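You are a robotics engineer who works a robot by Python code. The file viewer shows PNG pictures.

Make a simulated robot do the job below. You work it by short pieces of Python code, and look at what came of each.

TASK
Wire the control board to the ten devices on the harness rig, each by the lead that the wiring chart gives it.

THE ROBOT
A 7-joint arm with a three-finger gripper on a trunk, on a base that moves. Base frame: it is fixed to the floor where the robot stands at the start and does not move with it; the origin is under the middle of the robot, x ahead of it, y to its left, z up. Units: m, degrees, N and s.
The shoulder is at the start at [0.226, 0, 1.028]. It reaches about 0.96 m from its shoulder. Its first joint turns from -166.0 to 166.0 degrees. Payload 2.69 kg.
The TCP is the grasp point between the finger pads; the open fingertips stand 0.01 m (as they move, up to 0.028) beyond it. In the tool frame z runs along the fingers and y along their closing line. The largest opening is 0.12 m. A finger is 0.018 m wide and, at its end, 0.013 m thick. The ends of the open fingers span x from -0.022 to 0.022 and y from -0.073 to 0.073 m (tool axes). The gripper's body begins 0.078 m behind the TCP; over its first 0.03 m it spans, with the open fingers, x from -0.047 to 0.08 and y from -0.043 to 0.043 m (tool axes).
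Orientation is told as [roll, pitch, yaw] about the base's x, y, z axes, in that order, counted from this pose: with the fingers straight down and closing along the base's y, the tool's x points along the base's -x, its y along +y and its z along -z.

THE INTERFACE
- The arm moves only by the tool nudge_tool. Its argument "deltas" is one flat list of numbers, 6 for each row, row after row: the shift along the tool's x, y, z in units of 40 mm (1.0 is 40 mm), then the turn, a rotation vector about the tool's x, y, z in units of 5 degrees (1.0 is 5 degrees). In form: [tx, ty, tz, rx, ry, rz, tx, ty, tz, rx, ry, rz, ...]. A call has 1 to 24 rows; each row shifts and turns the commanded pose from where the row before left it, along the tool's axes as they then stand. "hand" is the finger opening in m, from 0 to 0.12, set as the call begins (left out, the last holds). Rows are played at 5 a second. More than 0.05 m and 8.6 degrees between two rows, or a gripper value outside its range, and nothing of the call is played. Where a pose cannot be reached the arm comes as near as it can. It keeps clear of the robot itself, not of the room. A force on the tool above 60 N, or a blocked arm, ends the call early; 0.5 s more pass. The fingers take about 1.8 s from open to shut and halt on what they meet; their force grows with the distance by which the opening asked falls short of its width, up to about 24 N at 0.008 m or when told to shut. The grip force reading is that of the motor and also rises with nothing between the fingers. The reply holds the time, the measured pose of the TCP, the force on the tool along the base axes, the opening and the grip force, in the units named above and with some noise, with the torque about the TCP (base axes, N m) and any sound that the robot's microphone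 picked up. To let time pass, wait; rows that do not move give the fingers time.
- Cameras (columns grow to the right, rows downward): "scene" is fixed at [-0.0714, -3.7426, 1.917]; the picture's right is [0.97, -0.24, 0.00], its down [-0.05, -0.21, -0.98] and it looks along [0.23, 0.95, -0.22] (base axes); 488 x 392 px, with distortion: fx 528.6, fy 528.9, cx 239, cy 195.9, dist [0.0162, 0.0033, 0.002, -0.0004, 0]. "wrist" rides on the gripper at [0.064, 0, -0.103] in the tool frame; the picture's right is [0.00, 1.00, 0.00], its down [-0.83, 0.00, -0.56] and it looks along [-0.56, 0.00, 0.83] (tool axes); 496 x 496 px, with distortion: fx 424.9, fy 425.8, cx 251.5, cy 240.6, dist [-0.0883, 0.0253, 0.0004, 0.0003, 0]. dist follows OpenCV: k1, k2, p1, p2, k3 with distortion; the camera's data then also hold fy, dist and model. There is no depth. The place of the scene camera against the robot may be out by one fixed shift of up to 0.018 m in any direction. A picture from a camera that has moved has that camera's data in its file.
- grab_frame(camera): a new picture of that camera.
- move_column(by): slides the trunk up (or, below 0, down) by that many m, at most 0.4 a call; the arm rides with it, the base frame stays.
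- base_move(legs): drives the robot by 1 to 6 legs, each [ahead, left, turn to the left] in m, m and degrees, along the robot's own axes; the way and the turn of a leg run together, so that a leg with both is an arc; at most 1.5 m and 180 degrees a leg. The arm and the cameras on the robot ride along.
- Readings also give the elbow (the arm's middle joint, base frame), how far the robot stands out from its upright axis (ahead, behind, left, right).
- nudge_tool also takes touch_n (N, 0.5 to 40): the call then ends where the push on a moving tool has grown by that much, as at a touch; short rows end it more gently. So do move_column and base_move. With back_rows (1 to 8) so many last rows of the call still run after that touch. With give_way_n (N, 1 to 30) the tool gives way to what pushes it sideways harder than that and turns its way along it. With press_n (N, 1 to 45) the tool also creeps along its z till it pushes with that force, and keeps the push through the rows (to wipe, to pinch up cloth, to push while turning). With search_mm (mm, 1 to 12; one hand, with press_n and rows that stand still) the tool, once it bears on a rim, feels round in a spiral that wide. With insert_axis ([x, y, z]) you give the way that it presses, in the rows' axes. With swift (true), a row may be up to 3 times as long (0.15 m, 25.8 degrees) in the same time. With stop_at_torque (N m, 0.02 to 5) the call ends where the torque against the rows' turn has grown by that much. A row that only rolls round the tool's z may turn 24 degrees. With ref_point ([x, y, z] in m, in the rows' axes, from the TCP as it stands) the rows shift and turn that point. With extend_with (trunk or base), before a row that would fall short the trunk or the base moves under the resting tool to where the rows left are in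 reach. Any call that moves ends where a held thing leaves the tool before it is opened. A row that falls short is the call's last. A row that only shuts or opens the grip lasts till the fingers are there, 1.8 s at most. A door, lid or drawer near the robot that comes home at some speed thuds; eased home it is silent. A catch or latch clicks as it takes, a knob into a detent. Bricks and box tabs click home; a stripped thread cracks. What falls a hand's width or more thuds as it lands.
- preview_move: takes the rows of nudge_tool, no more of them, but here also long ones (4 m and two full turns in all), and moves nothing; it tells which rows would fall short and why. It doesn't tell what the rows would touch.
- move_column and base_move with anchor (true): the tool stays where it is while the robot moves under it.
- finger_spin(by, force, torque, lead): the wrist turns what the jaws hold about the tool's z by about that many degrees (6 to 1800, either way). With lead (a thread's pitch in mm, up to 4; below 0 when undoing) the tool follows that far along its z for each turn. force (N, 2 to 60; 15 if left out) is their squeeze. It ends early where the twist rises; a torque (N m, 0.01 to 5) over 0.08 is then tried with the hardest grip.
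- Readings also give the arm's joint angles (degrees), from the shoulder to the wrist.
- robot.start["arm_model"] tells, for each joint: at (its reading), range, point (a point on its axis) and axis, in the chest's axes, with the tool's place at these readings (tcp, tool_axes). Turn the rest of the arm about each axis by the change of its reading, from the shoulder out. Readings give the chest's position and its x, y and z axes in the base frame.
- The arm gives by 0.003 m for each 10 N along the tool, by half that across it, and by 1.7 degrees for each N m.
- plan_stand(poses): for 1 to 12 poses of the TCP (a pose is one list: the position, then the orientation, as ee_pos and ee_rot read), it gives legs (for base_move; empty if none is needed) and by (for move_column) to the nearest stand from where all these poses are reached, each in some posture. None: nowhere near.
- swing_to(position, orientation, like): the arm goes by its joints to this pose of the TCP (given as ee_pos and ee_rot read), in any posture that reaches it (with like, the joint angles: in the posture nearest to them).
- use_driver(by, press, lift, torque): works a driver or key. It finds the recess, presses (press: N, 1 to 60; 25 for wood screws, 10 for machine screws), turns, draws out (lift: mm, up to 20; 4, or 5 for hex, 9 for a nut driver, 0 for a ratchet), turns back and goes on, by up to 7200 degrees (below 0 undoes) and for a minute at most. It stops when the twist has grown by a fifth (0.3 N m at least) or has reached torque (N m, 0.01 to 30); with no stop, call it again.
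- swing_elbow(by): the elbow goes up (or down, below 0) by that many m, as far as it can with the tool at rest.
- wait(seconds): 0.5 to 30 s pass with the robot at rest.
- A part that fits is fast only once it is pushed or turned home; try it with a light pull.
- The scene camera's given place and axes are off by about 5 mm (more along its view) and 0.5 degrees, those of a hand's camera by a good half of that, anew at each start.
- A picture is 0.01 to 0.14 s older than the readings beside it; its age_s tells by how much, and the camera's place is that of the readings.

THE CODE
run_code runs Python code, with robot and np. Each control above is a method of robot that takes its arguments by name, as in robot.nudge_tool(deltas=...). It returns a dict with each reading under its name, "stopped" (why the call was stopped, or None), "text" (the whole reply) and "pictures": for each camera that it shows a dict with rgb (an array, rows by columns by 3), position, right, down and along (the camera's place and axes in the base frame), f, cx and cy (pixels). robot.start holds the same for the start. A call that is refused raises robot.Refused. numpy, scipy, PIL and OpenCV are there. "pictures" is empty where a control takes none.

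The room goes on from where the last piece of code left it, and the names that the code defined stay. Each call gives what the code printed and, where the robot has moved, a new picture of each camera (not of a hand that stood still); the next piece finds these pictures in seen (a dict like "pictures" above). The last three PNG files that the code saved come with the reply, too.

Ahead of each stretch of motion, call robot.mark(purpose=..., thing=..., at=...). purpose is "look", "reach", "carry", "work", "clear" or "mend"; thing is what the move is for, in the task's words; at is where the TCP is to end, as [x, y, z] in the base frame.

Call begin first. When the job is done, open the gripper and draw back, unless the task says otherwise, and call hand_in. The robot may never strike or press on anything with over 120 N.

Request:
begin()

```text
The code runs in /workdir/runs/start0.
time_s: 0.0
ee_pos: [0.4922, 0.3401, 1.1037]
ee_rot: [0.0, 0.0, 0.0]
wrist_force: [-0.4, -0.2, -0.6]
moment: [0.06, -0.03, 0.0]
finger_gap: 0.1199
grip_force: 0.0
joint angles: [-105.8, 112.1, 61.1, 96.8, -117.7, -113.6, -2.7]
elbow: [0.1673, 0.3222, 1.1789]
trunk travel left (down, up): [-0.605, 0.008]
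robot x, y, heading: [-0.0008, -0.0011, 0.0]
stands out: [0.538, 0.306, 0.421, 0.306]
chest position: [0.1259, -0.0008, 1.0277]
chest axes: [[1.0, 0.0, 0.0], [0.0, 1.0, 0.0], [0.0, 0.0, 1.0]]
at 0 s; pictures: scene, wrist
```

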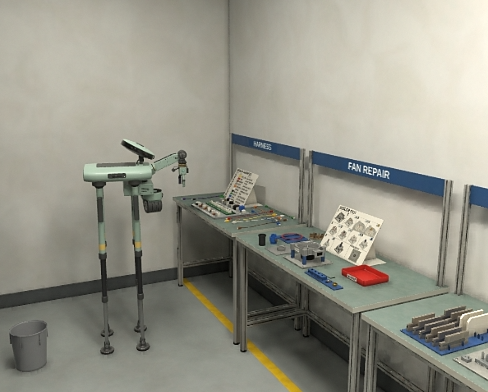

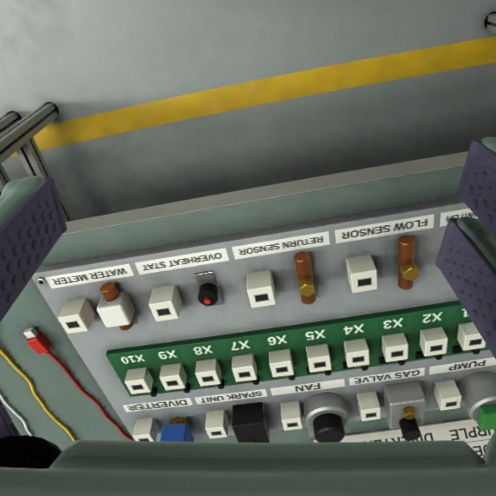

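```python
import numpy as np, cv2, json
from PIL import Image
s=robot.start
for k,v in s.items():
    if k=='pictures':
        for c,p in v.items():
            print(c,{kk:(vv if kk!='rgb' else vv.shape) for kk,vv in p.items()})
    else: print(k,v)
sc=s['pictures']['scene']['rgb']; wr=s['pictures']['wrist']['rgb']
Image.fromarray(sc[120:270,130:330]).resize((1200,900),Image.LANCZOS).save('a.png')
Image.fromarray(wr[::-1,::-1]).resize((1240,1240),Image.LANCZOS).save('b.png')
print([m for m in dir(robot) if not m.startswith('_')])
```

```text
stopped None
text time_s: 0.0
ee_pos: [0.4922, 0.3401, 1.1037]
ee_rot: [0.0, 0.0, 0.0]
wrist_force: [-0.4, -0.2, -0.6]
moment: [0.06, -0.03, 0.0]
finger_gap: 0.1199
grip_force: 0.0
joint angles: [-105.8, 112.1, 61.1, 96.8, -117.7, -113.6, -2.7]
elbow: [0.1673, 0.3222, 1.1789]
trunk travel left (down, up): [-0.605, 0.008]
robot x, y, heading: [-0.0008, -0.0011, 0.0]
stands out: [0.538, 0.306, 0.421, 0.306]
chest position: [0.1259, -0.0008, 1.0277]
chest axes: [[1.0, 0.0, 0.0], [0.0, 1.0, 0.0], [0.0, 0.0, 1.0]]
time_s 0.0
ee_pos [0.4922, 0.3401, 1.1037]
ee_rot [0.0, 0.0, 0.0]
wrist_force [-0.4, -0.2, -0.6]
moment [0.06, -0.03, 0.0]
finger_gap 0.1199
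grip_force 0.0
joint angles [-105.8, 112.1, 61.1, 96.8, -117.7, -113.6, -2.7]
elbow [0.1673, 0.3222, 1.1789]
trunk travel left (down, up) [-0.605, 0.008]
robot x, y, heading [-0.0008, -0.0011, 0.0]
stands out [0.538, 0.306, 0.421, 0.306]
chest position [0.1259, -0.0008, 1.0277]
chest axes [[1.0, 0.0, 0.0], [0.0, 1.0, 0.0], [0.0, 0.0, 1.0]]
scene {'position': array([-0.0714, -3.7426,  1.917 ]), 'right': array([ 0.9706, -0.2408,  0.    ]), 'down': array([-0.0523, -0.2107, -0.9762]), 'along': array([ 0.235 ,  0.9474, -0.2171]), 'f': 528.6, 'cx': 239.0, 'cy': 195.9, 'fy': 528.9, 'dist': array([ 0.0162,  0.0033,  0.002 , -0.0004,  0.    ]), 'model': 'radial', 'age_s': 0.063, 'rgb': (392, 488, 3)}
wrist {'position': array([0.4282, 0.3397, 1.2065]), 'right': array([-3.5e-03,  1.0e+00, -4.0e-04]), 'down': array([0.8313, 0.0031, 0.5559]), 'along': array([ 0.5558,  0.0016, -0.8313]), 'f': 424.9, 'cx': 251.5, 'cy': 240.6, 'fy': 425.8, 'dist': array([-0.0883,  0.0253,  0.0004,  0.0003,  0.    ]), 'model': 'radial', 'age_s': 0.024, 'rgb': (496, 496, 3)}
arm_model {'at': [-105.84, 112.07, 61.09, 96.83, -117.71, -113.57, -2.66], 'range': [[-164.0, 164.0], [-66.0, 124.0], [-147.0, 147.0], [2.0, 147.0], [-164.0, 164.0], [-115.0, 115.0], [-172.0, 172.0]], 'point': [[0.1, 0.0, 0.1], [0.1, 0.0, 0.0], [0.0727, 0.0963, 0.0406], [0.0404, 0.3232, 0.151], [0.1408, 0.3499, 0.2122], [0.3649, 0.3395, 0.3101], [0.3649, 0.3395, 0.2401]], 'axis': [[0.0, 0.0, -1.0], [0.962, 0.2729, 0.0], [-0.2529, 0.8916, 0.3757], [0.3753, 0.4483, -0.8113], [0.9155, -0.0423, 0.4001], [-0.0461, -0.9989, -0.0002], [0.0003, 0.0002, -1.0]], 'slides': [False, False, False, False, False, False, False], 'tcp': [0.3649, 0.3395, 0.0747], 'tool_axes': [[-1.0, -0.0002, -0.0003], [-0.0002, 1.0, 0.0002], [0.0003, 0.0002, -1.0]]}
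['Refused', 'start']
at 0 s; pictures: a.png, b.png
```

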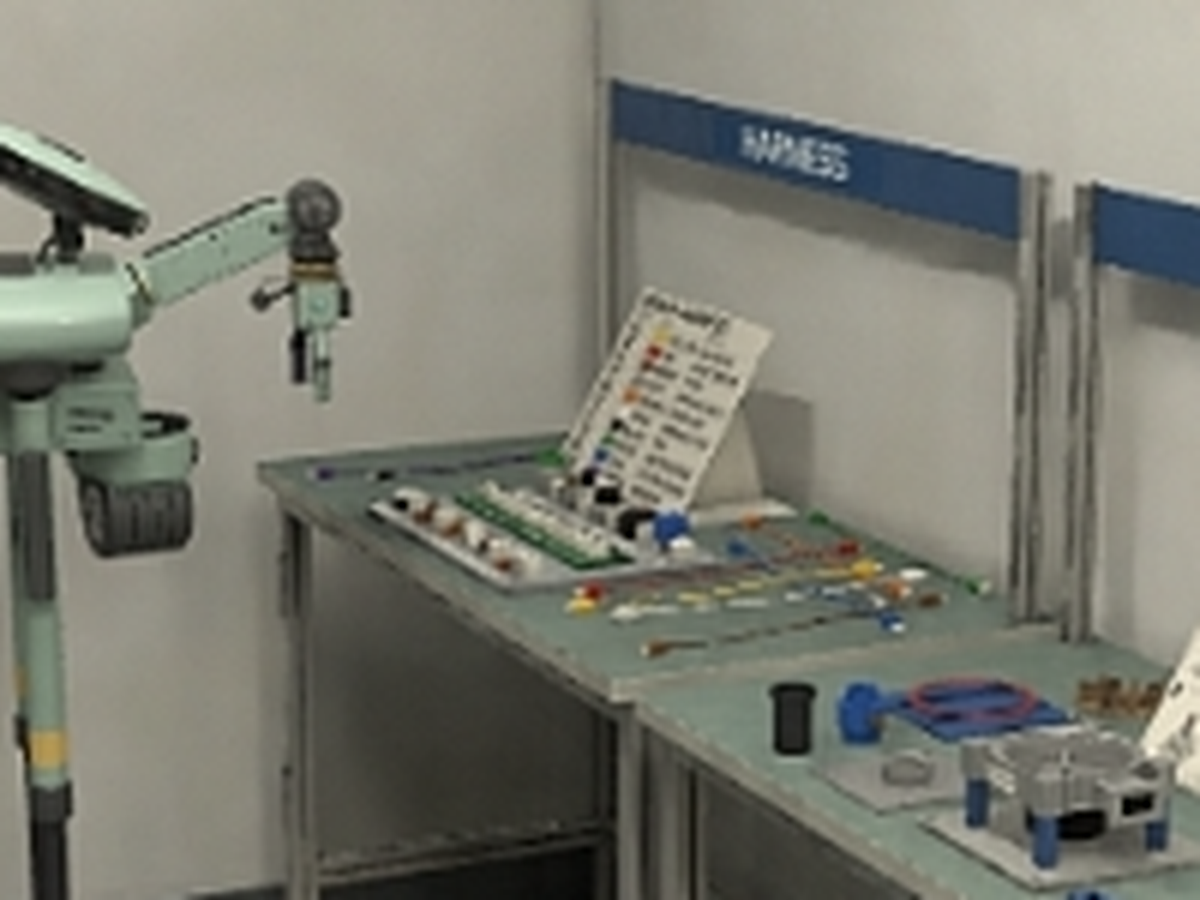

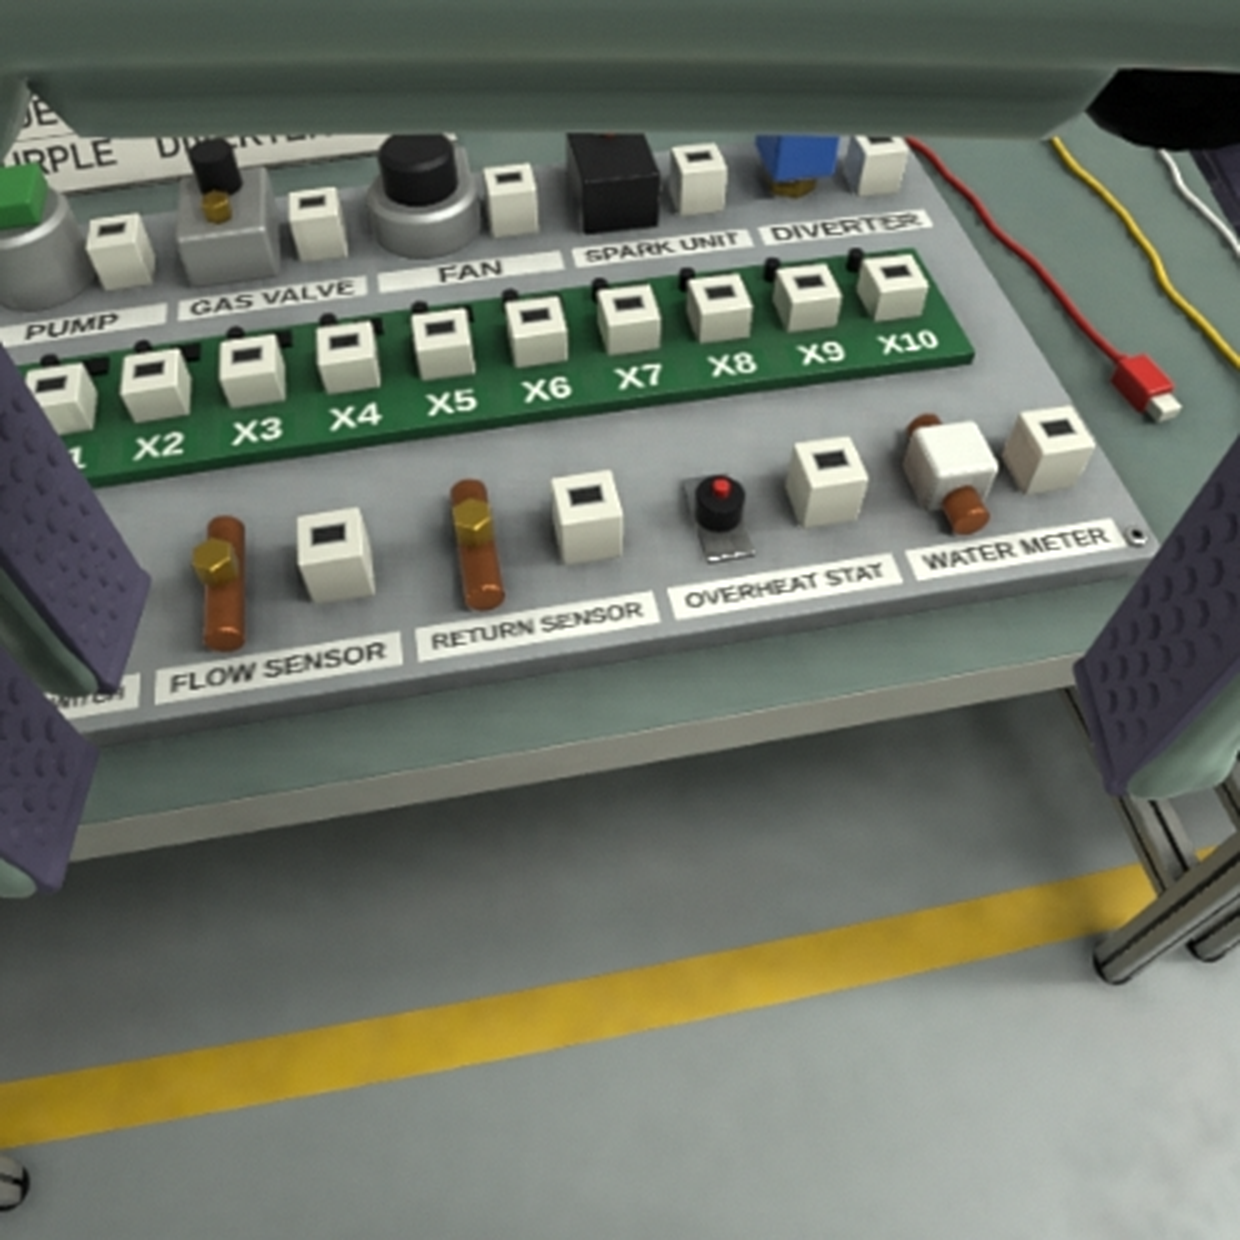

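```python
import time
from scipy.spatial.transform import Rotation as Rot
np.set_printoptions(precision=4,suppress=True,linewidth=160)
def Kof(p): return np.array([[p['f'],0,p['cx']],[0,p.get('fy',p['f']),p['cy']],[0,0,1.]])
def Rof(p): return np.stack([p['right'],p['down'],p['along']],1)
def ray(p,uv):
    uv=np.array(uv,float).reshape(-1,1,2)
    n=cv2.undistortPointsIter(uv,Kof(p),np.array(p['dist'],float),None,None,(3,50,1e-9)).reshape(-1,2)
    d=np.c_[n,np.ones(len(n))]@Rof(p).T
    return d/np.linalg.norm(d,axis=1,keepdims=True)
def onz(p,uv,z):
    d=ray(p,uv); t=(z-p['position'][2])/d[:,2]
    return p['position']+d*t[:,None]
def proj(p,P):
    P=np.array(P,float).reshape(-1,3)
    c=(P-p['position'])@Rof(p)
    uv,_=cv2.projectPoints(c,np.zeros(3),np.zeros(3),Kof(p),np.array(p['dist'],float))
    return uv.reshape(-1,2)
def tri(obs):
    A=np.zeros((3,3));b=np.zeros(3)
    for p,uv in obs:
        d=ray(p,uv)[0];M=np.eye(3)-np.outer(d,d);A+=M;b+=M@p['position']
    X=np.linalg.solve(A,b)
    return X,[ (proj(p,X)[0]-uv).round(1) for p,uv in obs]
def avg(cam,n=6):
    ps=[robot.grab_frame(camera=cam)['pictures'][cam] for i in range(n)]
    p=dict(ps[-1]); p['rgb']=np.clip(np.mean([q['rgb'].astype(float) for q in ps],0)+.5,0,255).astype(np.uint8)
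    for k in ['position','right','down','along']: p[k]=np.mean([q[k] for q in ps],0)
    return p
S0=avg('scene',10);W0=avg('wrist',6)
print(tri([(S0,(215,218)),(W0,(31,277))]))
print(tri([(S0,(130+672/6,120+525/6)),(W0,(495-800/2.5,495-140/2.5))]))
print(tri([(S0,(130+594/6,120+592/6)),(W0,(495-1143/2.5,495-380/2.5))]))
Image.fromarray(S0['rgb'][160:240,165:305]).resize((1400,800),Image.BICUBIC).save('a.png')
print(robot.grab_frame(camera='wrist')['text'])
```

```text
(array([0.6964, 0.1132, 0.8709]), [array([ 0.1, -0.1]), array([ 0. , -1.7])])
(array([0.9405, 0.2429, 0.9048]), [array([-0.2,  0.3]), array([0. , 2.4])])
(array([0.8006, 0.0878, 0.8656]), [array([ 0.1, -0.1]), array([ 0.1, -1.4])])
taken
at 0 s; pictures: a.png
```

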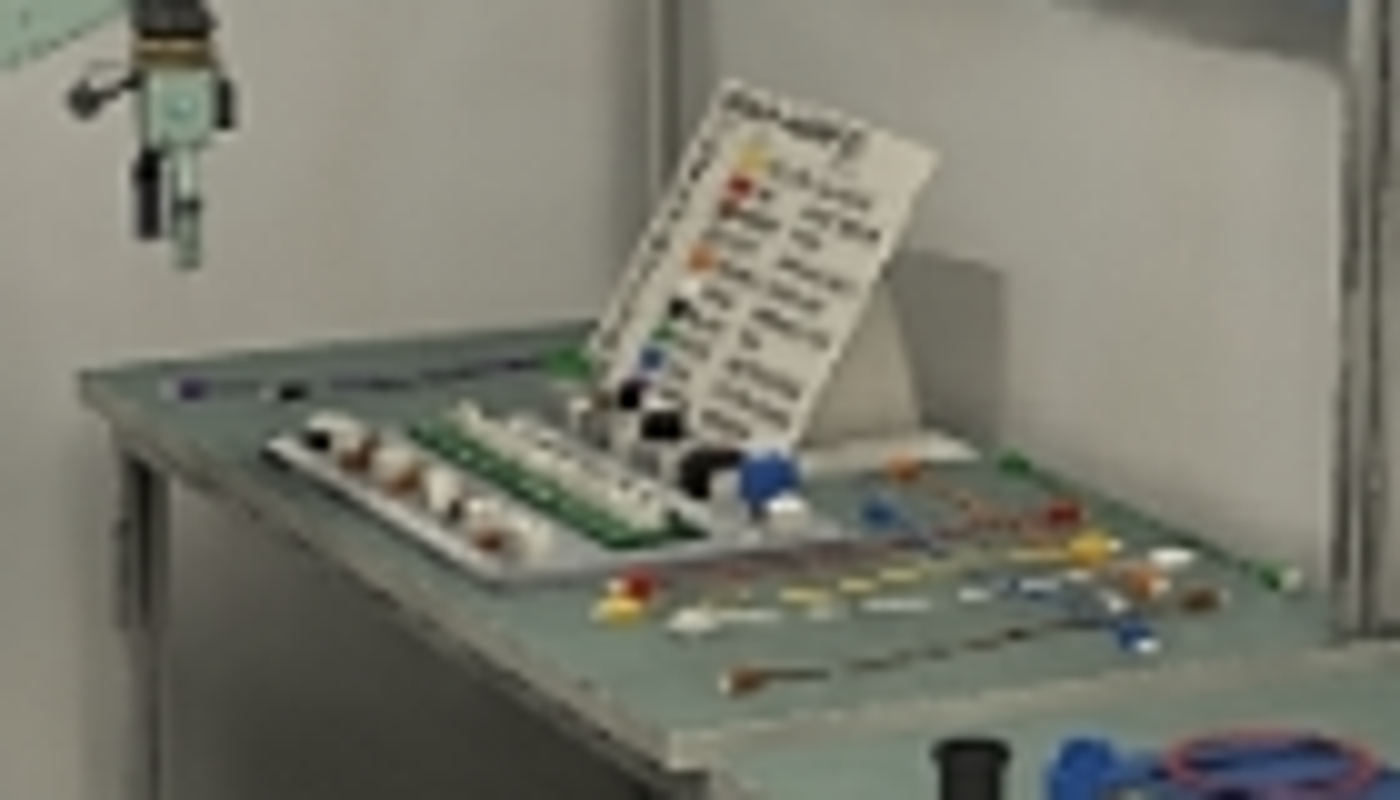

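```python
def ortho(p,z,x0,x1,y0,y1,res=0.001,grid=0.1,T=None):
    # image up = +x, image left = +y
    xs=np.arange(x1,x0,-res); ys=np.arange(y1,y0,-res)
    X,Y=np.meshgrid(xs,ys,indexing='ij')
    P=np.stack([X,Y,np.full_like(X,z)],-1).reshape(-1,3)
    if T is not None: P=T(P)
    c=(P-p['position'])@Rof(p)
    ok=c[:,2]>0.01
    xn=c[:,0]/np.maximum(c[:,2],0.01);yn=c[:,1]/np.maximum(c[:,2],0.01);r2=xn*xn+yn*yn
    ok&=r2<1.2
    k1,k2,p1,p2,k3=p['dist']
    f=1+k1*r2+k2*r2*r2
    u=(xn*f+2*p1*xn*yn+p2*(r2+2*xn*xn))*p['f']+p['cx'];v=(yn*f+p1*(r2+2*yn*yn)+2*p2*xn*yn)*p['fy']+p['cy']
    u[~ok]=-10
    im=cv2.remap(p['rgb'],u.reshape(X.shape).astype(np.float32),v.reshape(X.shape).astype(np.float32),cv2.INTER_CUBIC)
    im=np.ascontiguousarray(im)
    if grid:
        for x in np.arange(np.ceil(x0/grid)*grid,x1,grid):
            r=int(round((x1-x)/res)); cv2.line(im,(0,r),(12,r),(255,0,255),1);cv2.putText(im,'%.3f'%x,(14,r+4),0,0.4,(255,0,255),1)
            for y in np.arange(np.ceil(y0/grid)*grid,y1,grid):
                cc=int(round((y1-y)/res)); cv2.drawMarker(im,(cc,r),(255,0,255),cv2.MARKER_CROSS,5,1)
        for y in np.arange(np.ceil(y0/grid)*grid,y1,grid):
            cc=int(round((y1-y)/res)); cv2.putText(im,'%.3f'%y,(cc-18,12),0,0.4,(255,0,255),1)
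    return im
Image.fromarray(ortho(S0,0.862,0.45,1.5,-0.4,1.1,0.00125)).save('a.png')
Image.fromarray(ortho(W0,0.862,0.45,1.5,-0.4,1.1,0.00125)).save('b.png')
print(onz(S0,[(165+80/10,160+372/10),(165+675/10,160+738/10),(165+1350/10,160+635/10),(165+590/10,160+325/10)],0.86))
```

```text
[[ 0.4764  0.9625  0.86  ]
 [ 0.7363 -0.2983  0.86  ]
 [ 1.2864 -0.1588  0.86  ]
 [ 0.9704  1.0484  0.86  ]]
at 0 s; pictures: a.png, b.png
```

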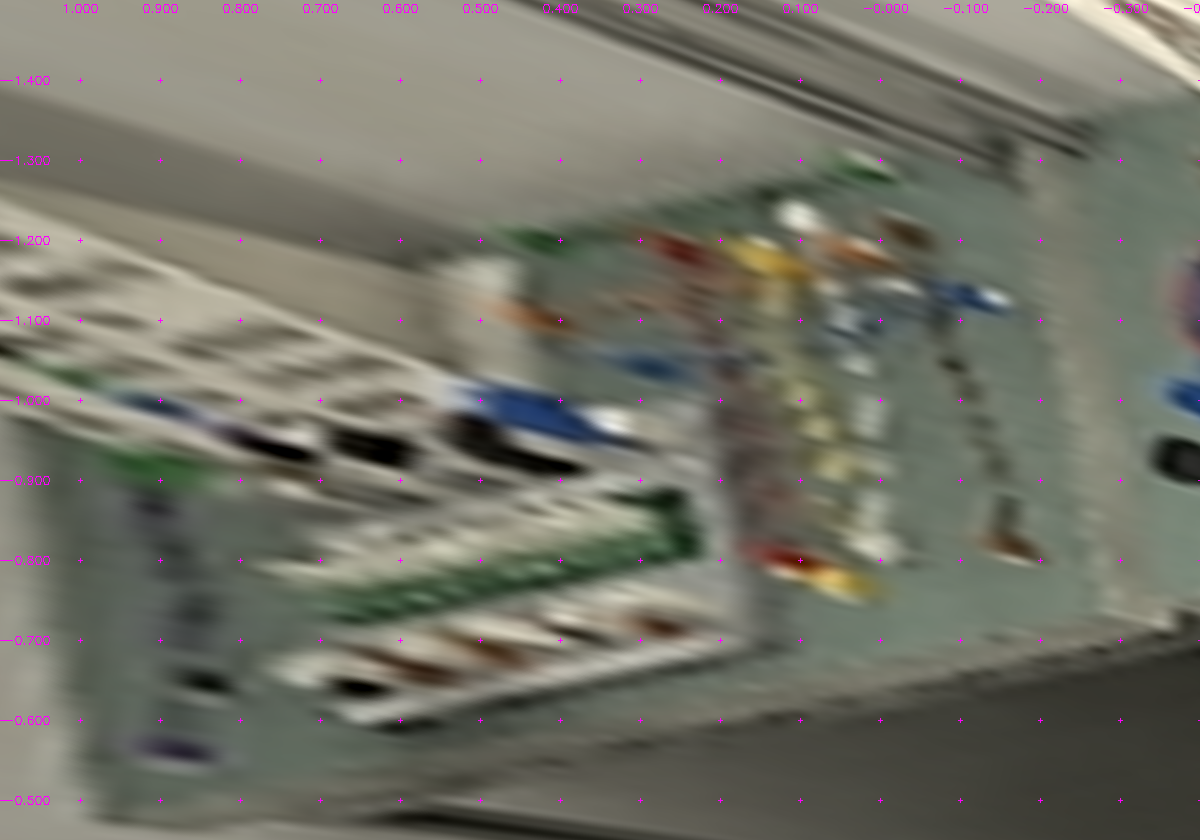

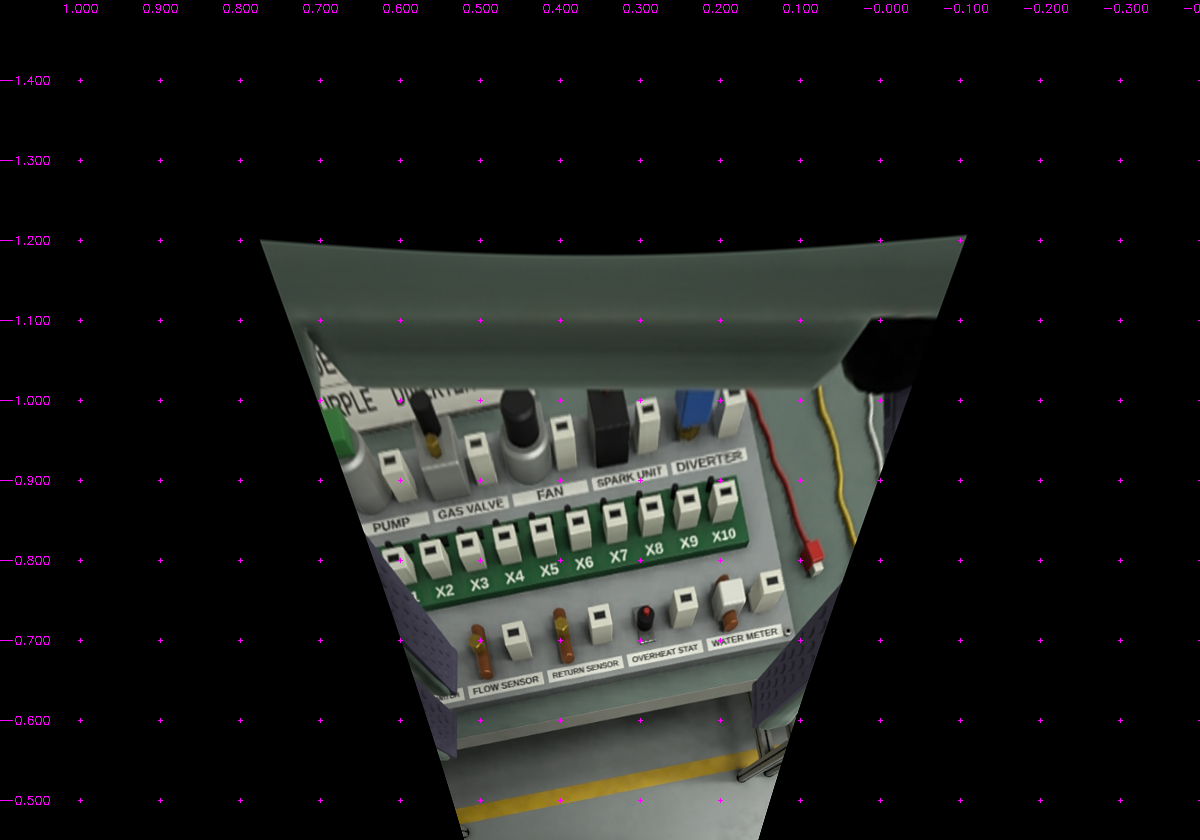

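```python
AM=robot.start['arm_model']
Q0=np.array(AM['at']);PT=np.array(AM['point']);AX=np.array(AM['axis']);AX/=np.linalg.norm(AX,axis=1,keepdims=True)
RNG=np.array(AM['range']);TCP0=np.array(AM['tcp']);RT0=np.array(AM['tool_axes']).T
def fk(q,full=False):
    R=np.eye(3);t=np.zeros(3);pts=[];axs=[]
    for i in range(7):
        p=R@PT[i]+t;a=R@AX[i];pts.append(p);axs.append(a)
        Ri=Rot.from_rotvec(a*np.radians(q[i]-Q0[i])).as_matrix()
        R=Ri@R;t=Ri@(t-p)+p
    if full: return R@TCP0+t,R@RT0,np.array(pts),np.array(axs)
    return R@TCP0+t,R@RT0
p,R,pts,axs=fk(np.zeros(7),True);print(p,R,pts,axs,sep='\n')
ch=np.array(robot.start['chest position'])
p,R,pts,axs=fk(Q0,True)
im=cv2.resize(S0['rgb'][120:370,60:260],None,fx=5,fy=5,interpolation=cv2.INTER_CUBIC)
for u in proj(S0,np.r_[pts,[p]]+ch):
    cv2.circle(im,(int((u[0]+.5-60)*5),int((u[1]+.5-120)*5)),4,(255,0,0),-1)
for z in np.arange(0,1.3,0.1):
  for x in [-0.3,0,0.3]:
    u=proj(S0,[x,0,z])[0];cv2.circle(im,(int((u[0]+.5-60)*5),int((u[1]+.5-120)*5)),2,(0,0,255),-1)
Image.fromarray(im).save('a.png')
print(onz(S0,[(107,350),(143,346),(107,333),(140,329)],0.02))
Image.fromarray(S0['rgb'][145:195,160:210]).resize((1000,1000),Image.BICUBIC).save('b.png')
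```

```text
[ 0.0997 -0.0002 -0.9554]
[[-1.      0.0002 -0.    ]
 [ 0.0002  1.     -0.0001]
 [ 0.     -0.0001 -1.    ]]
[[ 0.1     0.      0.1   ]
 [ 0.1     0.      0.    ]
 [ 0.1    -0.     -0.108 ]
 [ 0.1352 -0.0001 -0.36  ]
 [ 0.0998 -0.0001 -0.4752]
 [ 0.0998 -0.0001 -0.72  ]
 [ 0.0998 -0.0001 -0.79  ]]
[[ 0.      0.     -1.    ]
 [-0.     -1.      0.    ]
 [-0.0001 -0.     -1.    ]
 [-0.0001 -1.      0.    ]
 [-0.0001 -0.0001 -1.    ]
 [-0.0001 -1.      0.0001]
 [-0.     -0.0001 -1.    ]]
[[-0.1532 -0.1539  0.02  ]
 [ 0.1    -0.159   0.02  ]
 [-0.1523  0.1114  0.02  ]
 [ 0.0955  0.116   0.02  ]]
at 0 s; pictures: a.png, b.png
```

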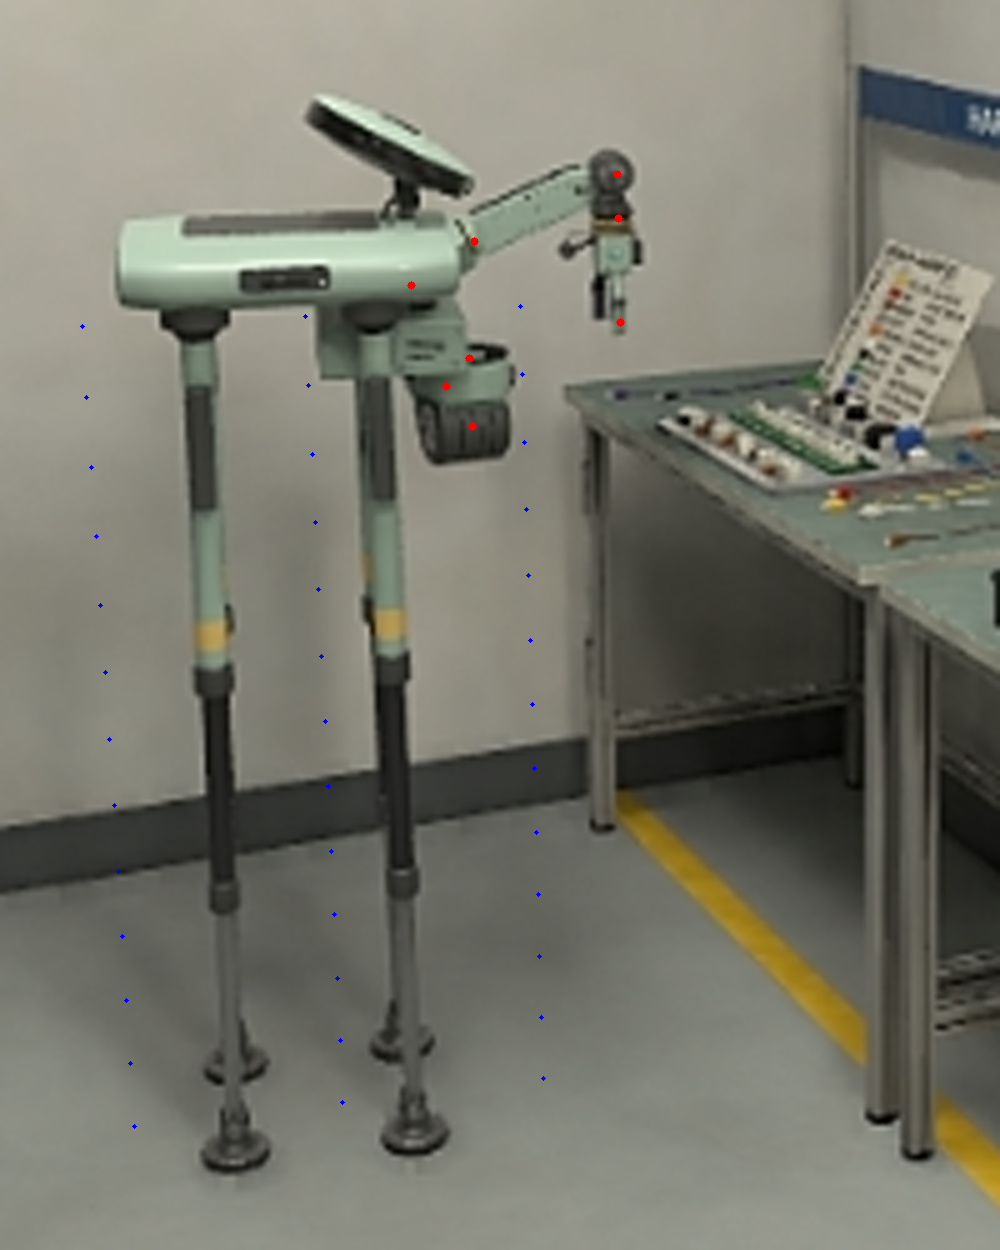

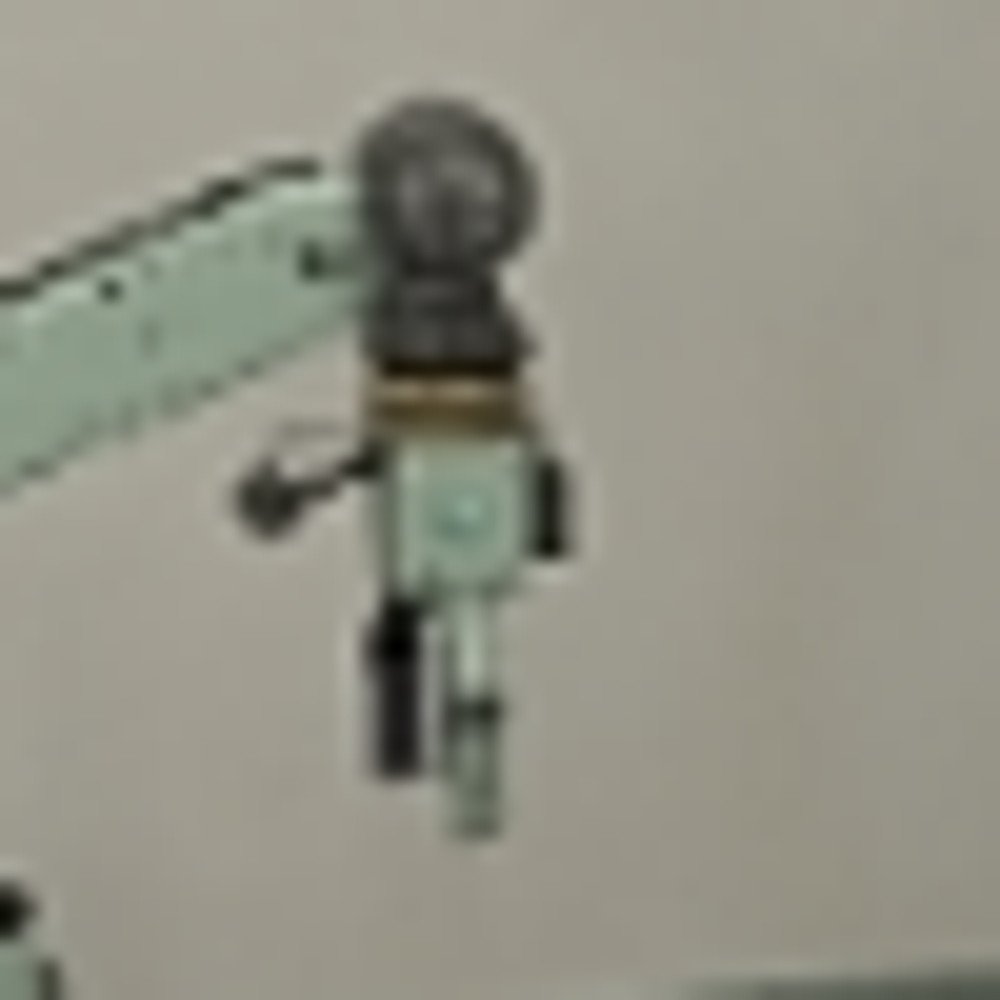

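```python
R0=np.diag([-1.,1,-1])
def RM(rpy): return Rot.from_euler('xyz',rpy,degrees=True).as_matrix()@R0
def RPY(R): return Rot.from_matrix(R@R0.T).as_euler('xyz',degrees=True)
ST={'r':robot.start}
LOG=[]
def upd(r,show=True):
    ST['r']=r; LOG.append({k:v for k,v in r.items() if k!='pictures'})
    if show:
        extra=[l for l in r['text'].split('\n') if not l.startswith(('time_s','ee_pos','ee_rot','wrist_force','moment','finger_gap','grip_force','joint angles','elbow','trunk travel','robot x','stands out','chest'))]
        print('t',r['time_s'],'p',r['ee_pos'],'r',r['ee_rot'],'F',r['wrist_force'],'gap',r['finger_gap'],'gf',r['grip_force'],'q',r['joint angles'],'stop',r['stopped'],extra)
    return r
def cur(): return np.array(ST['r']['ee_pos']),RM(ST['r']['ee_rot'])
def rows_from(poses,p0,R0_):
    out=[];p,R=p0,R0_
    for p1,R1 in poses:
        out+=list(R.T@(p1-p)/0.04)+list(np.degrees(Rot.from_matrix(R.T@R1).as_rotvec())/5)
        p,R=p1,R1
    return [float(x) for x in out]
def path(way,p0,R0_,v=0.04,w=7.5,blend=True,ease=True,nmin=1):
    """way: list of (p,R). Returns evenly timed poses, corners rounded, with eased ends."""
    P=[np.array(p0,float)]+[np.array(a,float) for a,b in way];Rs=[R0_]+[b for a,b in way]
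    dp=[];dq=[]
    for i in range(len(P)-1):
        rv=Rot.from_matrix(Rs[i].T@Rs[i+1]).as_rotvec()
        c=max(np.linalg.norm(P[i+1]-P[i])/v,np.degrees(np.linalg.norm(rv))/w,1e-3)
        n=max(2,int(c*20))
        for s in np.arange(n)/n:
            dp.append(P[i]+s*(P[i+1]-P[i]));dq.append(Rot.from_matrix(Rs[i]@Rot.from_rotvec(rv*s).as_matrix()).as_quat())
    dp.append(P[-1]);dq.append(Rot.from_matrix(Rs[-1]).as_quat())
    dp=np.array(dp);dq=np.array(dq)
    for i in range(1,len(dq)):
        if dq[i]@dq[i-1]<0:dq[i]*=-1
    if ease:
        k=25 if len(dp)>40 else 11
        X=np.c_[dp,dq];X=np.r_[[X[0]]*(k-1),X,[X[-1]]*(k-1)]
        X=np.stack([np.convolve(X[:,j],np.ones(k)/k,'valid') for j in range(7)],1);dp=X[:,:3];dq=X[:,3:]
    n=max(nmin,int(np.ceil((len(dp)-1)/20)))
    idx=np.round(np.linspace(0,len(dp)-1,n+1)[1:]).astype(int)
    return [(dp[i],Rot.from_quat(dq[i]).as_matrix()) for i in idx]
def go(way,hand=None,v=0.04,w=7.5,ease=True,nmin=1,hold=0,frm=None,show=True,**kw):
    p0,Rr=frm if frm is not None else cur()
    ps=path(way,p0,Rr,v,w,ease=ease,nmin=nmin)+[ (np.array(way[-1][0],float),way[-1][1]) ]*hold
    rows=rows_from(ps,p0,Rr)
    nch=int(np.ceil(len(ps)/24));per=int(np.ceil(len(ps)/nch))
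    for i in range(nch):
        a=dict(deltas=rows[i*per*6:(i+1)*per*6],**kw)
        if hand is not None and i==0:a['hand']=float(hand)
        r=upd(robot.nudge_tool(**a),show)
        if r['stopped']: break
    return r
def prev(way,frm=None,**kw):
    p0,Rr=frm if frm is not None else cur()
    ps=path(way,p0,Rr,**kw)
    if len(ps)>24: ps=[ps[i] for i in np.round(np.linspace(0,len(ps)-1,24)).astype(int)]
    return robot.preview_move(deltas=rows_from(ps,p0,Rr))['text']
VIEWS={}
def snap(name,n=4):
    p=avg('wrist',n);p['ee_pos']=np.array(ST['r']['ee_pos']);p['ee_rot']=np.array(ST['r']['ee_rot']);p['gap']=ST['r']['finger_gap'];p['base']=ST['r']['robot x, y, heading'];VIEWS[name]=p;return p
def show(p,fn='a.png',s=2.4,flip=True):
    im=p['rgb'][::-1,::-1] if flip else p['rgb']
    Image.fromarray(im).resize((int(496*s),)*2,Image.BICUBIC).save(fn)
W0['ee_pos']=np.array(robot.start['ee_pos']);W0['ee_rot']=np.zeros(3);W0['gap']=0.12;VIEWS['w0']=W0
robot.mark(purpose='look',thing='wiring chart',at=[0.64,0.60,1.17])
r=upd(robot.base_move(legs=[[0.14,0.144,10.5]]))
print(r['text'])
print(prev([(np.array([0.64,0.60,1.17]),RM([0,-17,10.5]))]))
```

```text
t 2.0 p [0.5447, 0.5769, 1.1024] r [0.0, 0.1, 10.7] F [-0.1, -1.3, -0.3] gap 0.1199 gf 0.0 q [-105.8, 112.1, 61.1, 96.8, -117.7, -113.6, -2.7] stop None []
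time_s: 2.0
ee_pos: [0.5447, 0.5769, 1.1024]
ee_rot: [0.0, 0.1, 10.7]
wrist_force: [-0.1, -1.3, -0.3]
moment: [-0.01, 0.01, 0.01]
finger_gap: 0.1199
grip_force: 0.0
joint angles: [-105.8, 112.1, 61.1, 96.8, -117.7, -113.6, -2.7]
elbow: [0.2275, 0.5003, 1.179]
trunk travel left (down, up): [-0.605, 0.008]
robot x, y, heading: [0.1257, 0.1537, 10.7]
stands out: [0.538, 0.306, 0.421, 0.306]
chest position: [0.2491, 0.1757, 1.0283]
chest axes: [[0.9828, 0.1847, -0.0002], [-0.1847, 0.9828, -0.0003], [0.0002, 0.0003, 1.0]]
every row is in reach
at 2 s; pictures: scene, wrist
```

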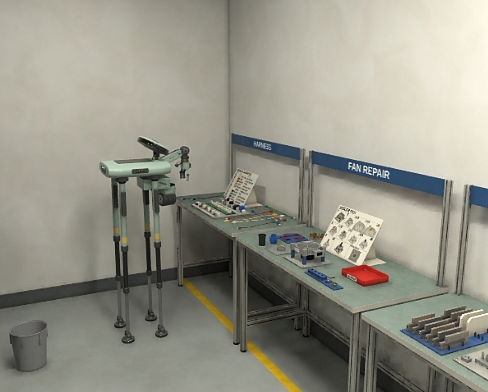

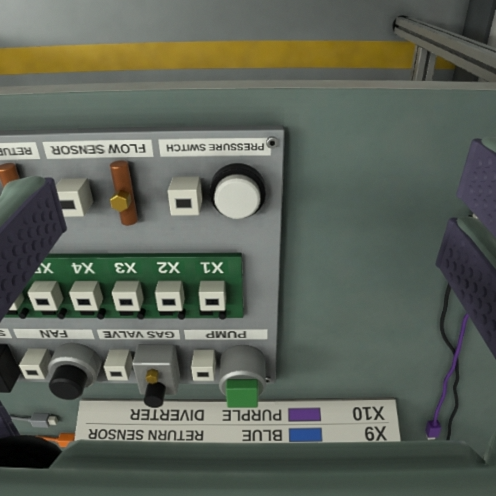

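```python
snap('w1')
go([(np.array([0.66,0.60,1.17]),RM([0,-23,10.5]))])
p=snap('w2');show(p)
```

```text
t 3.4 p [0.6609, 0.6003, 1.1718] r [0.2, -22.9, 10.6] F [-0.9, 0.1, 1.5] gap 0.1199 gf 0.1 q [-96.2, 112.3, 56.2, 85.8, -112.3, -99.9, -2.8] stop None ["joints allow a turn about the tool's z of: [170.0, 0.0]"]
at 3 s; pictures: scene, wrist, a.png
```

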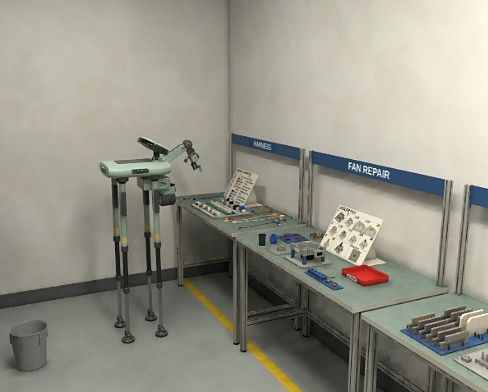

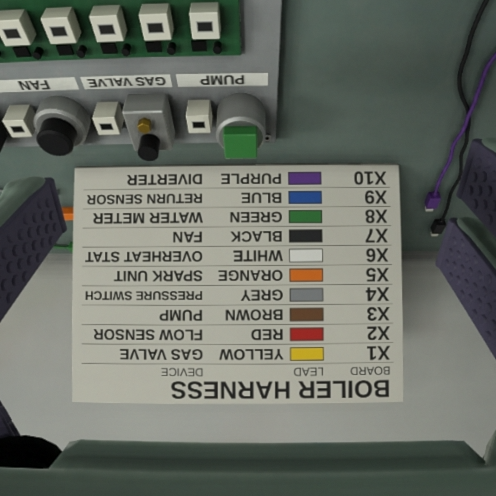

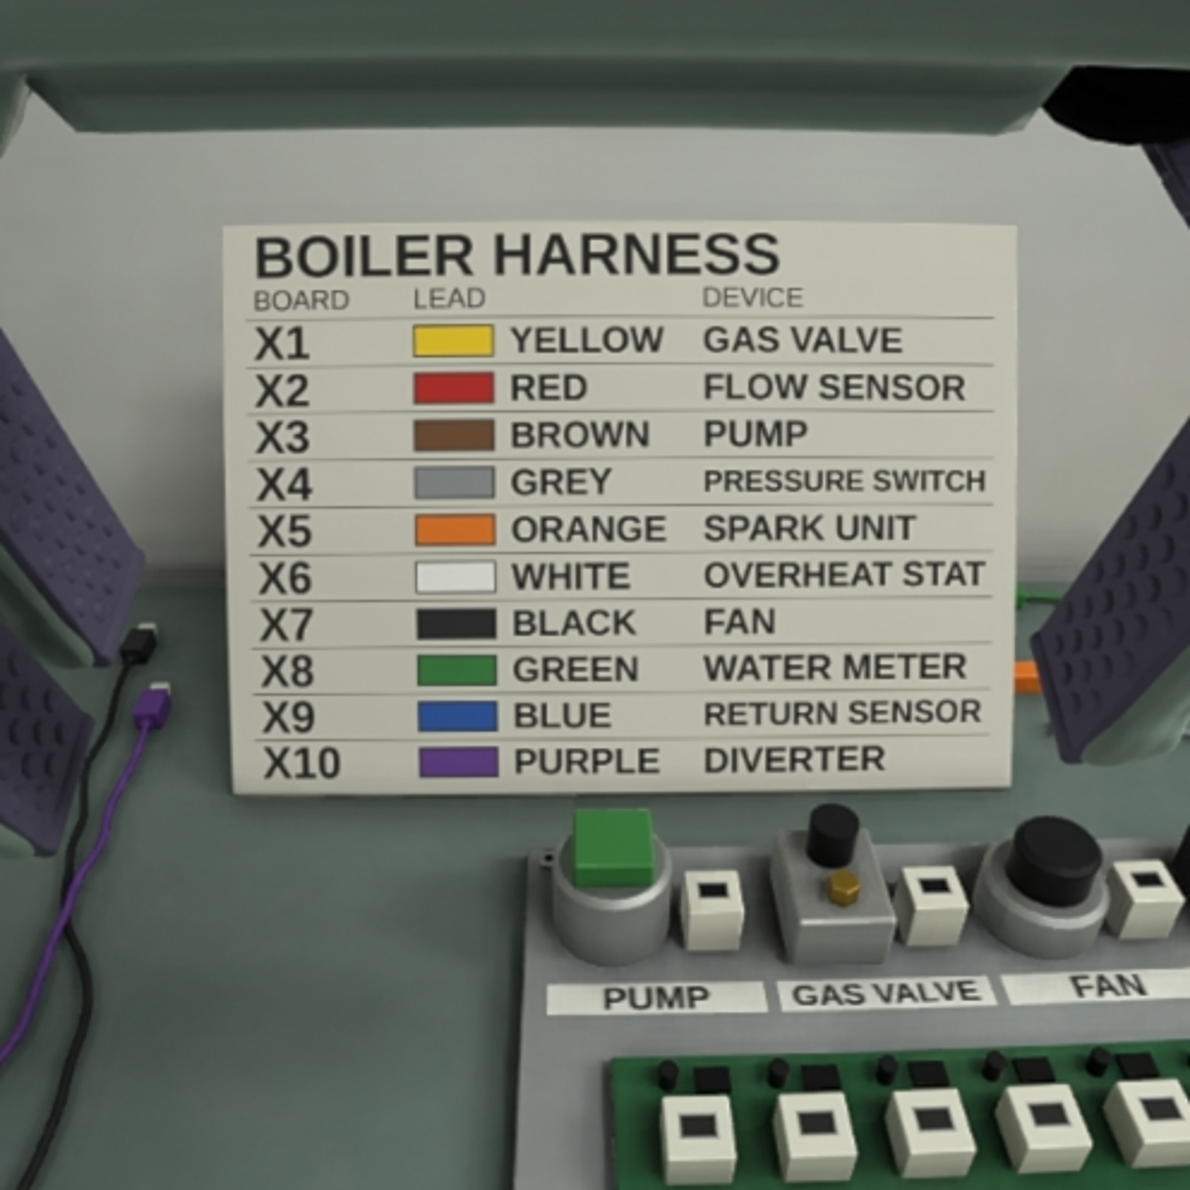

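```python
CHART={'yellow':('X1','GAS'),'red':('X2','FLOW'),'brown':('X3','PUMP'),'grey':('X4','PRESS'),'orange':('X5','SPARK'),'white':('X6','OVER'),'black':('X7','FAN'),'green':('X8','WATER'),'blue':('X9','RET'),'purple':('X10','DIV')}
def hole(p,uv,r=9):
    g=p['rgb'].astype(float).mean(2);u,v=int(round(uv[0])),int(round(uv[1]))
    from scipy import ndimage as ni
    w=g[v-r-4:v+r+5,u-r-4:u+r+5];lo=w[r+2:r+7,r+2:r+7].min();hi=np.percentile(w,85)
    m=w<(lo+hi)/2;lab,n=ni.label(m);l=lab[r+4,r+4]
    if l==0:return None
    m=ni.binary_dilation(lab==l,iterations=1)
    wt=np.clip((hi-(hi-lo)*.15-w)/((hi-lo)*.6),0,1)*m
    yy,xx=np.mgrid[:w.shape[0],:w.shape[1]]
    return np.array([(wt*xx).sum()/wt.sum()+u-r-4,(wt*yy).sum()/wt.sum()+v-r-4])
def fl(x,y,s): return (495.5-x/s,495.5-y/s)
W1=VIEWS['w1'];W2=VIEWS['w2']
O={'X1':[(W0,fl(50,387,2.5)),(W1,(212,300)),(W2,fl(698,1126,2.4))],
'X2':[(W0,fl(148,371,2.5)),(W1,(170,300)),(W2,fl(817,1123,2.4))],
'X3':[(W0,fl(247,356,2.5)),(W1,(127,300)),(W2,fl(934,1119,2.4))],
'X4':[(W0,fl(343,342,2.5)),(W1,(84,300)),(W2,fl(1049,1114,2.4))],
'PUMP':[(W0,fl(112,229,2.5)),(W1,(203,372)),(W2,fl(713,890,2.4))],
'GAS':[(W0,fl(313,203,2.5)),(W1,(116,372)),(W2,fl(934,886,2.4))],
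'FAN':[(W0,fl(510,177,2.5)),(W1,(32,370)),(W2,fl(1148,880,2.4))],
'FLOW':[(W0,fl(328,534,2.5)),(W1,(68,204))]}
for k,o in O.items():
    o=[(p,hole(p,uv)) for p,uv in o];print(k,tri(o))
```

```text
X1 (array([0.7614, 0.5797, 0.8995]), [array([ 0.4, -0.4]), array([ 0.1, -0.4]), array([-0.6,  1. ])])
X2 (array([0.7695, 0.5385, 0.8998]), [array([ 0.4, -0.4]), array([ 0.1, -0.5]), array([-0.6,  1. ])])
X3 (array([0.7779, 0.4973, 0.8997]), [array([ 0.4, -0.4]), array([ 0.1, -0.6]), array([-0.6,  1. ])])
X4 (array([0.786 , 0.4562, 0.8998]), [array([ 0.3, -0.3]), array([ 0.2, -0.6]), array([-0.6,  1. ])])
PUMP (array([0.8709, 0.5843, 0.899 ]), [array([ 0.3, -0.3]), array([ 0. , -0.5]), array([-0.4,  0.8])])
GAS (array([0.89  , 0.4881, 0.8992]), [array([ 0.3, -0.2]), array([ 0.1, -0.6]), array([-0.4,  0.8])])
FAN (array([0.909 , 0.3921, 0.8993]), [array([ 0.2, -0.2]), array([ 0.2, -0.7]), array([-0.4,  0.8])])
FLOW (array([0.676 , 0.4438, 0.9054]), [array([-0.2,  1.2]), array([ 0.5, -1.4])])
at 3 s; pictures: none, as the robot has not moved
```

```python
YAW=11.25;ORG=np.array([0.7614,0.5797,0])
RB=Rot.from_euler('z',YAW,degrees=True).as_matrix()
def B(u,v,z): return ORG+RB@np.array([u,v,z])
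def toB(P): return (np.array(P)-ORG)@RB
def TB(P): return ORG+P@RB.T
def RBm(pitch,yaw=0,roll=0): return RM([roll,pitch,YAW+yaw])
A=(B(-0.10,-0.29,1.06),RBm(8));Bp=(B(-0.04,-0.60,1.14),RBm(0))
print(prev([A]));print(prev([A,Bp]))
robot.mark(purpose='look',thing='harness rig sockets',at=list(A[0]))
go([A]);p=snap('w3');show(p)
print(prev([Bp]))
```

```text
every row is in reach
every row is in reach
t 5.8 p [0.7185, 0.2752, 1.061] r [-0.2, 7.6, 10.9] F [0.6, 0.1, -0.4] gap 0.1199 gf 0.1 q [-63.1, 116.6, 67.3, 106.0, -128.8, -106.5, -53.7] stop None ["joints allow a turn about the tool's z of: [230.0, -120.0]"]
every row is in reach
at 6 s; pictures: scene, wrist, a.png
```

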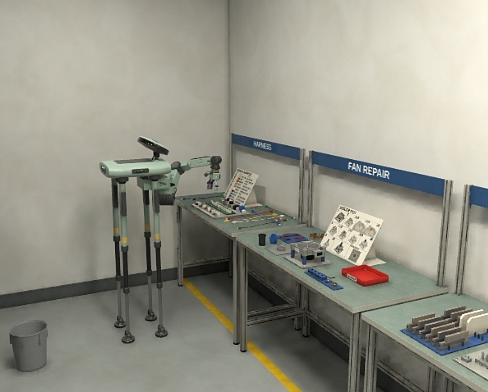

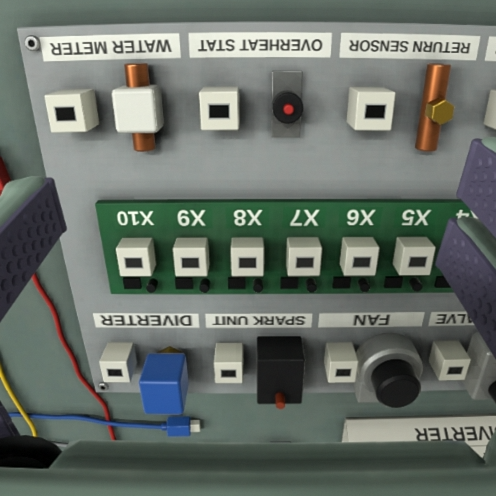

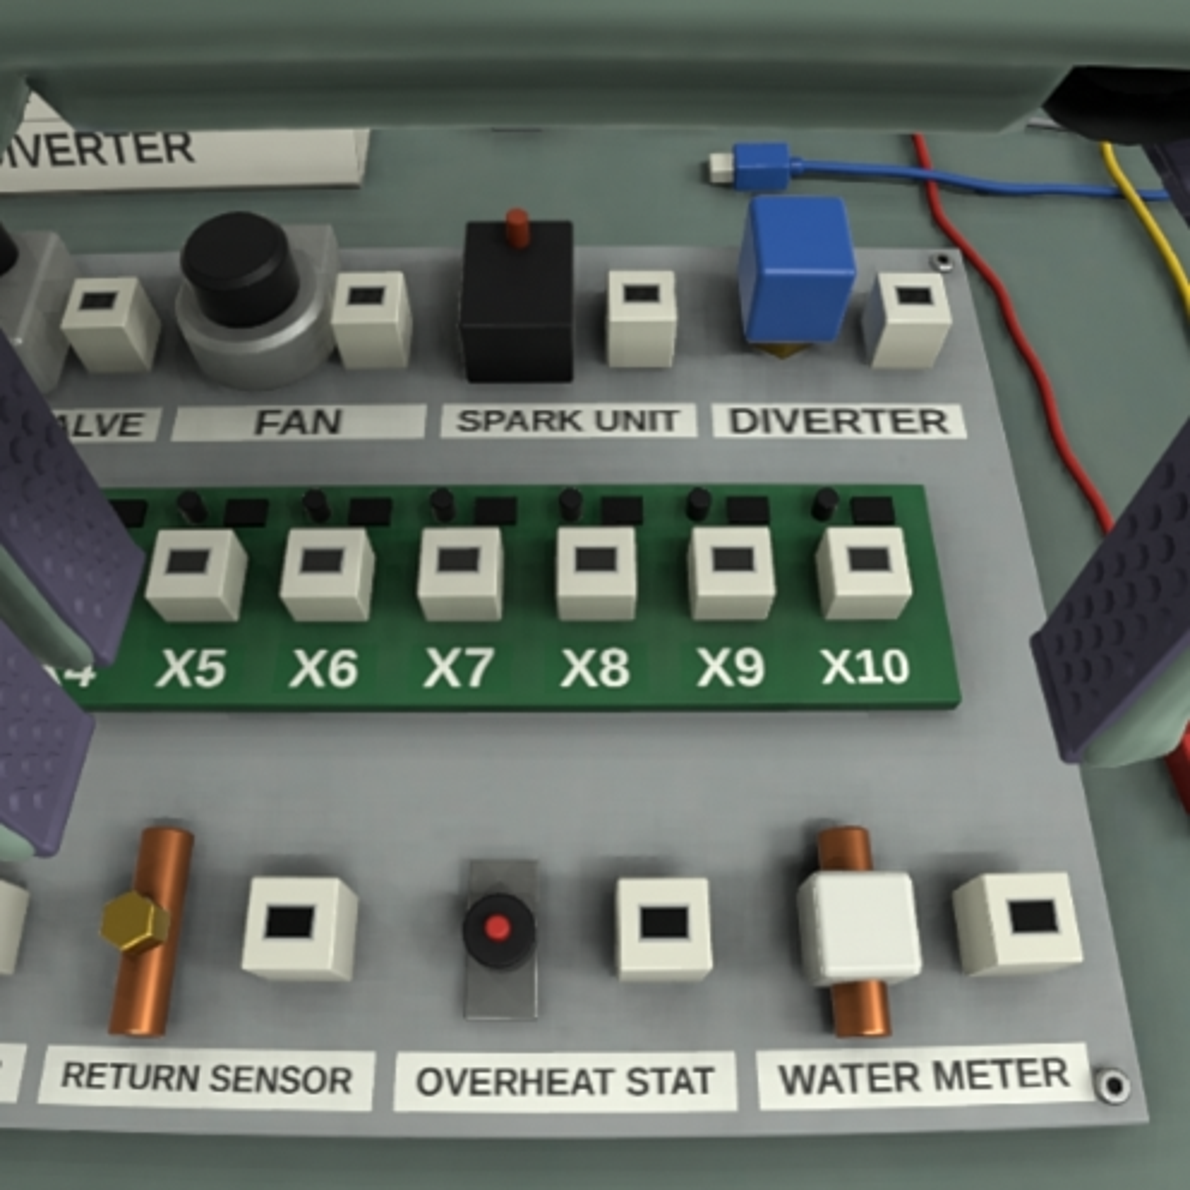

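```python
robot.mark(purpose='look',thing='leads on the bench',at=list(Bp[0]))
go([Bp]);p=snap('w4');show(p)
for i in range(4):
    g=robot.grab_frame(camera='wrist');print({k:v for k,v in g.items() if k!='pictures'},{k:v for k,v in g['pictures']['wrist'].items() if k in('position','right','along','age_s')})
print(Bp[0],RPY(Bp[1]))
```

```text
t 8.2 p [0.8399, -0.0169, 1.1384] r [0.1, 0.4, 11.5] F [-0.4, -0.7, 0.3] gap 0.1199 gf 0.1 q [-6.0, 122.7, 78.7, 66.7, -117.9, -111.6, -70.5] stop None ["joints allow a turn about the tool's z of: [240.0, -100.0]"]
{'stopped': None, 'text': 'taken', 'taken': ''} {'position': array([ 0.78  , -0.0307,  1.2421]), 'right': array([-0.2064,  0.9784,  0.0018]), 'along': array([ 0.5402,  0.1155, -0.8336]), 'age_s': 0.035}
{'stopped': None, 'text': 'taken', 'taken': ''} {'position': array([ 0.78  , -0.0307,  1.2421]), 'right': array([-0.2064,  0.9784,  0.0018]), 'along': array([ 0.5402,  0.1155, -0.8336]), 'age_s': 0.035}
{'stopped': None, 'text': 'taken', 'taken': ''} {'position': array([ 0.78  , -0.0307,  1.2421]), 'right': array([-0.2064,  0.9784,  0.0018]), 'along': array([ 0.5402,  0.1155, -0.8336]), 'age_s': 0.035}
{'stopped': None, 'text': 'taken', 'taken': ''} {'position': array([ 0.78  , -0.0307,  1.2421]), 'right': array([-0.2064,  0.9784,  0.0018]), 'along': array([ 0.5402,  0.1155, -0.8336]), 'age_s': 0.035}
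[ 0.8392 -0.0166  1.14  ] [ 0.    0.   11.25]
at 8 s; pictures: scene, wrist, a.png
```

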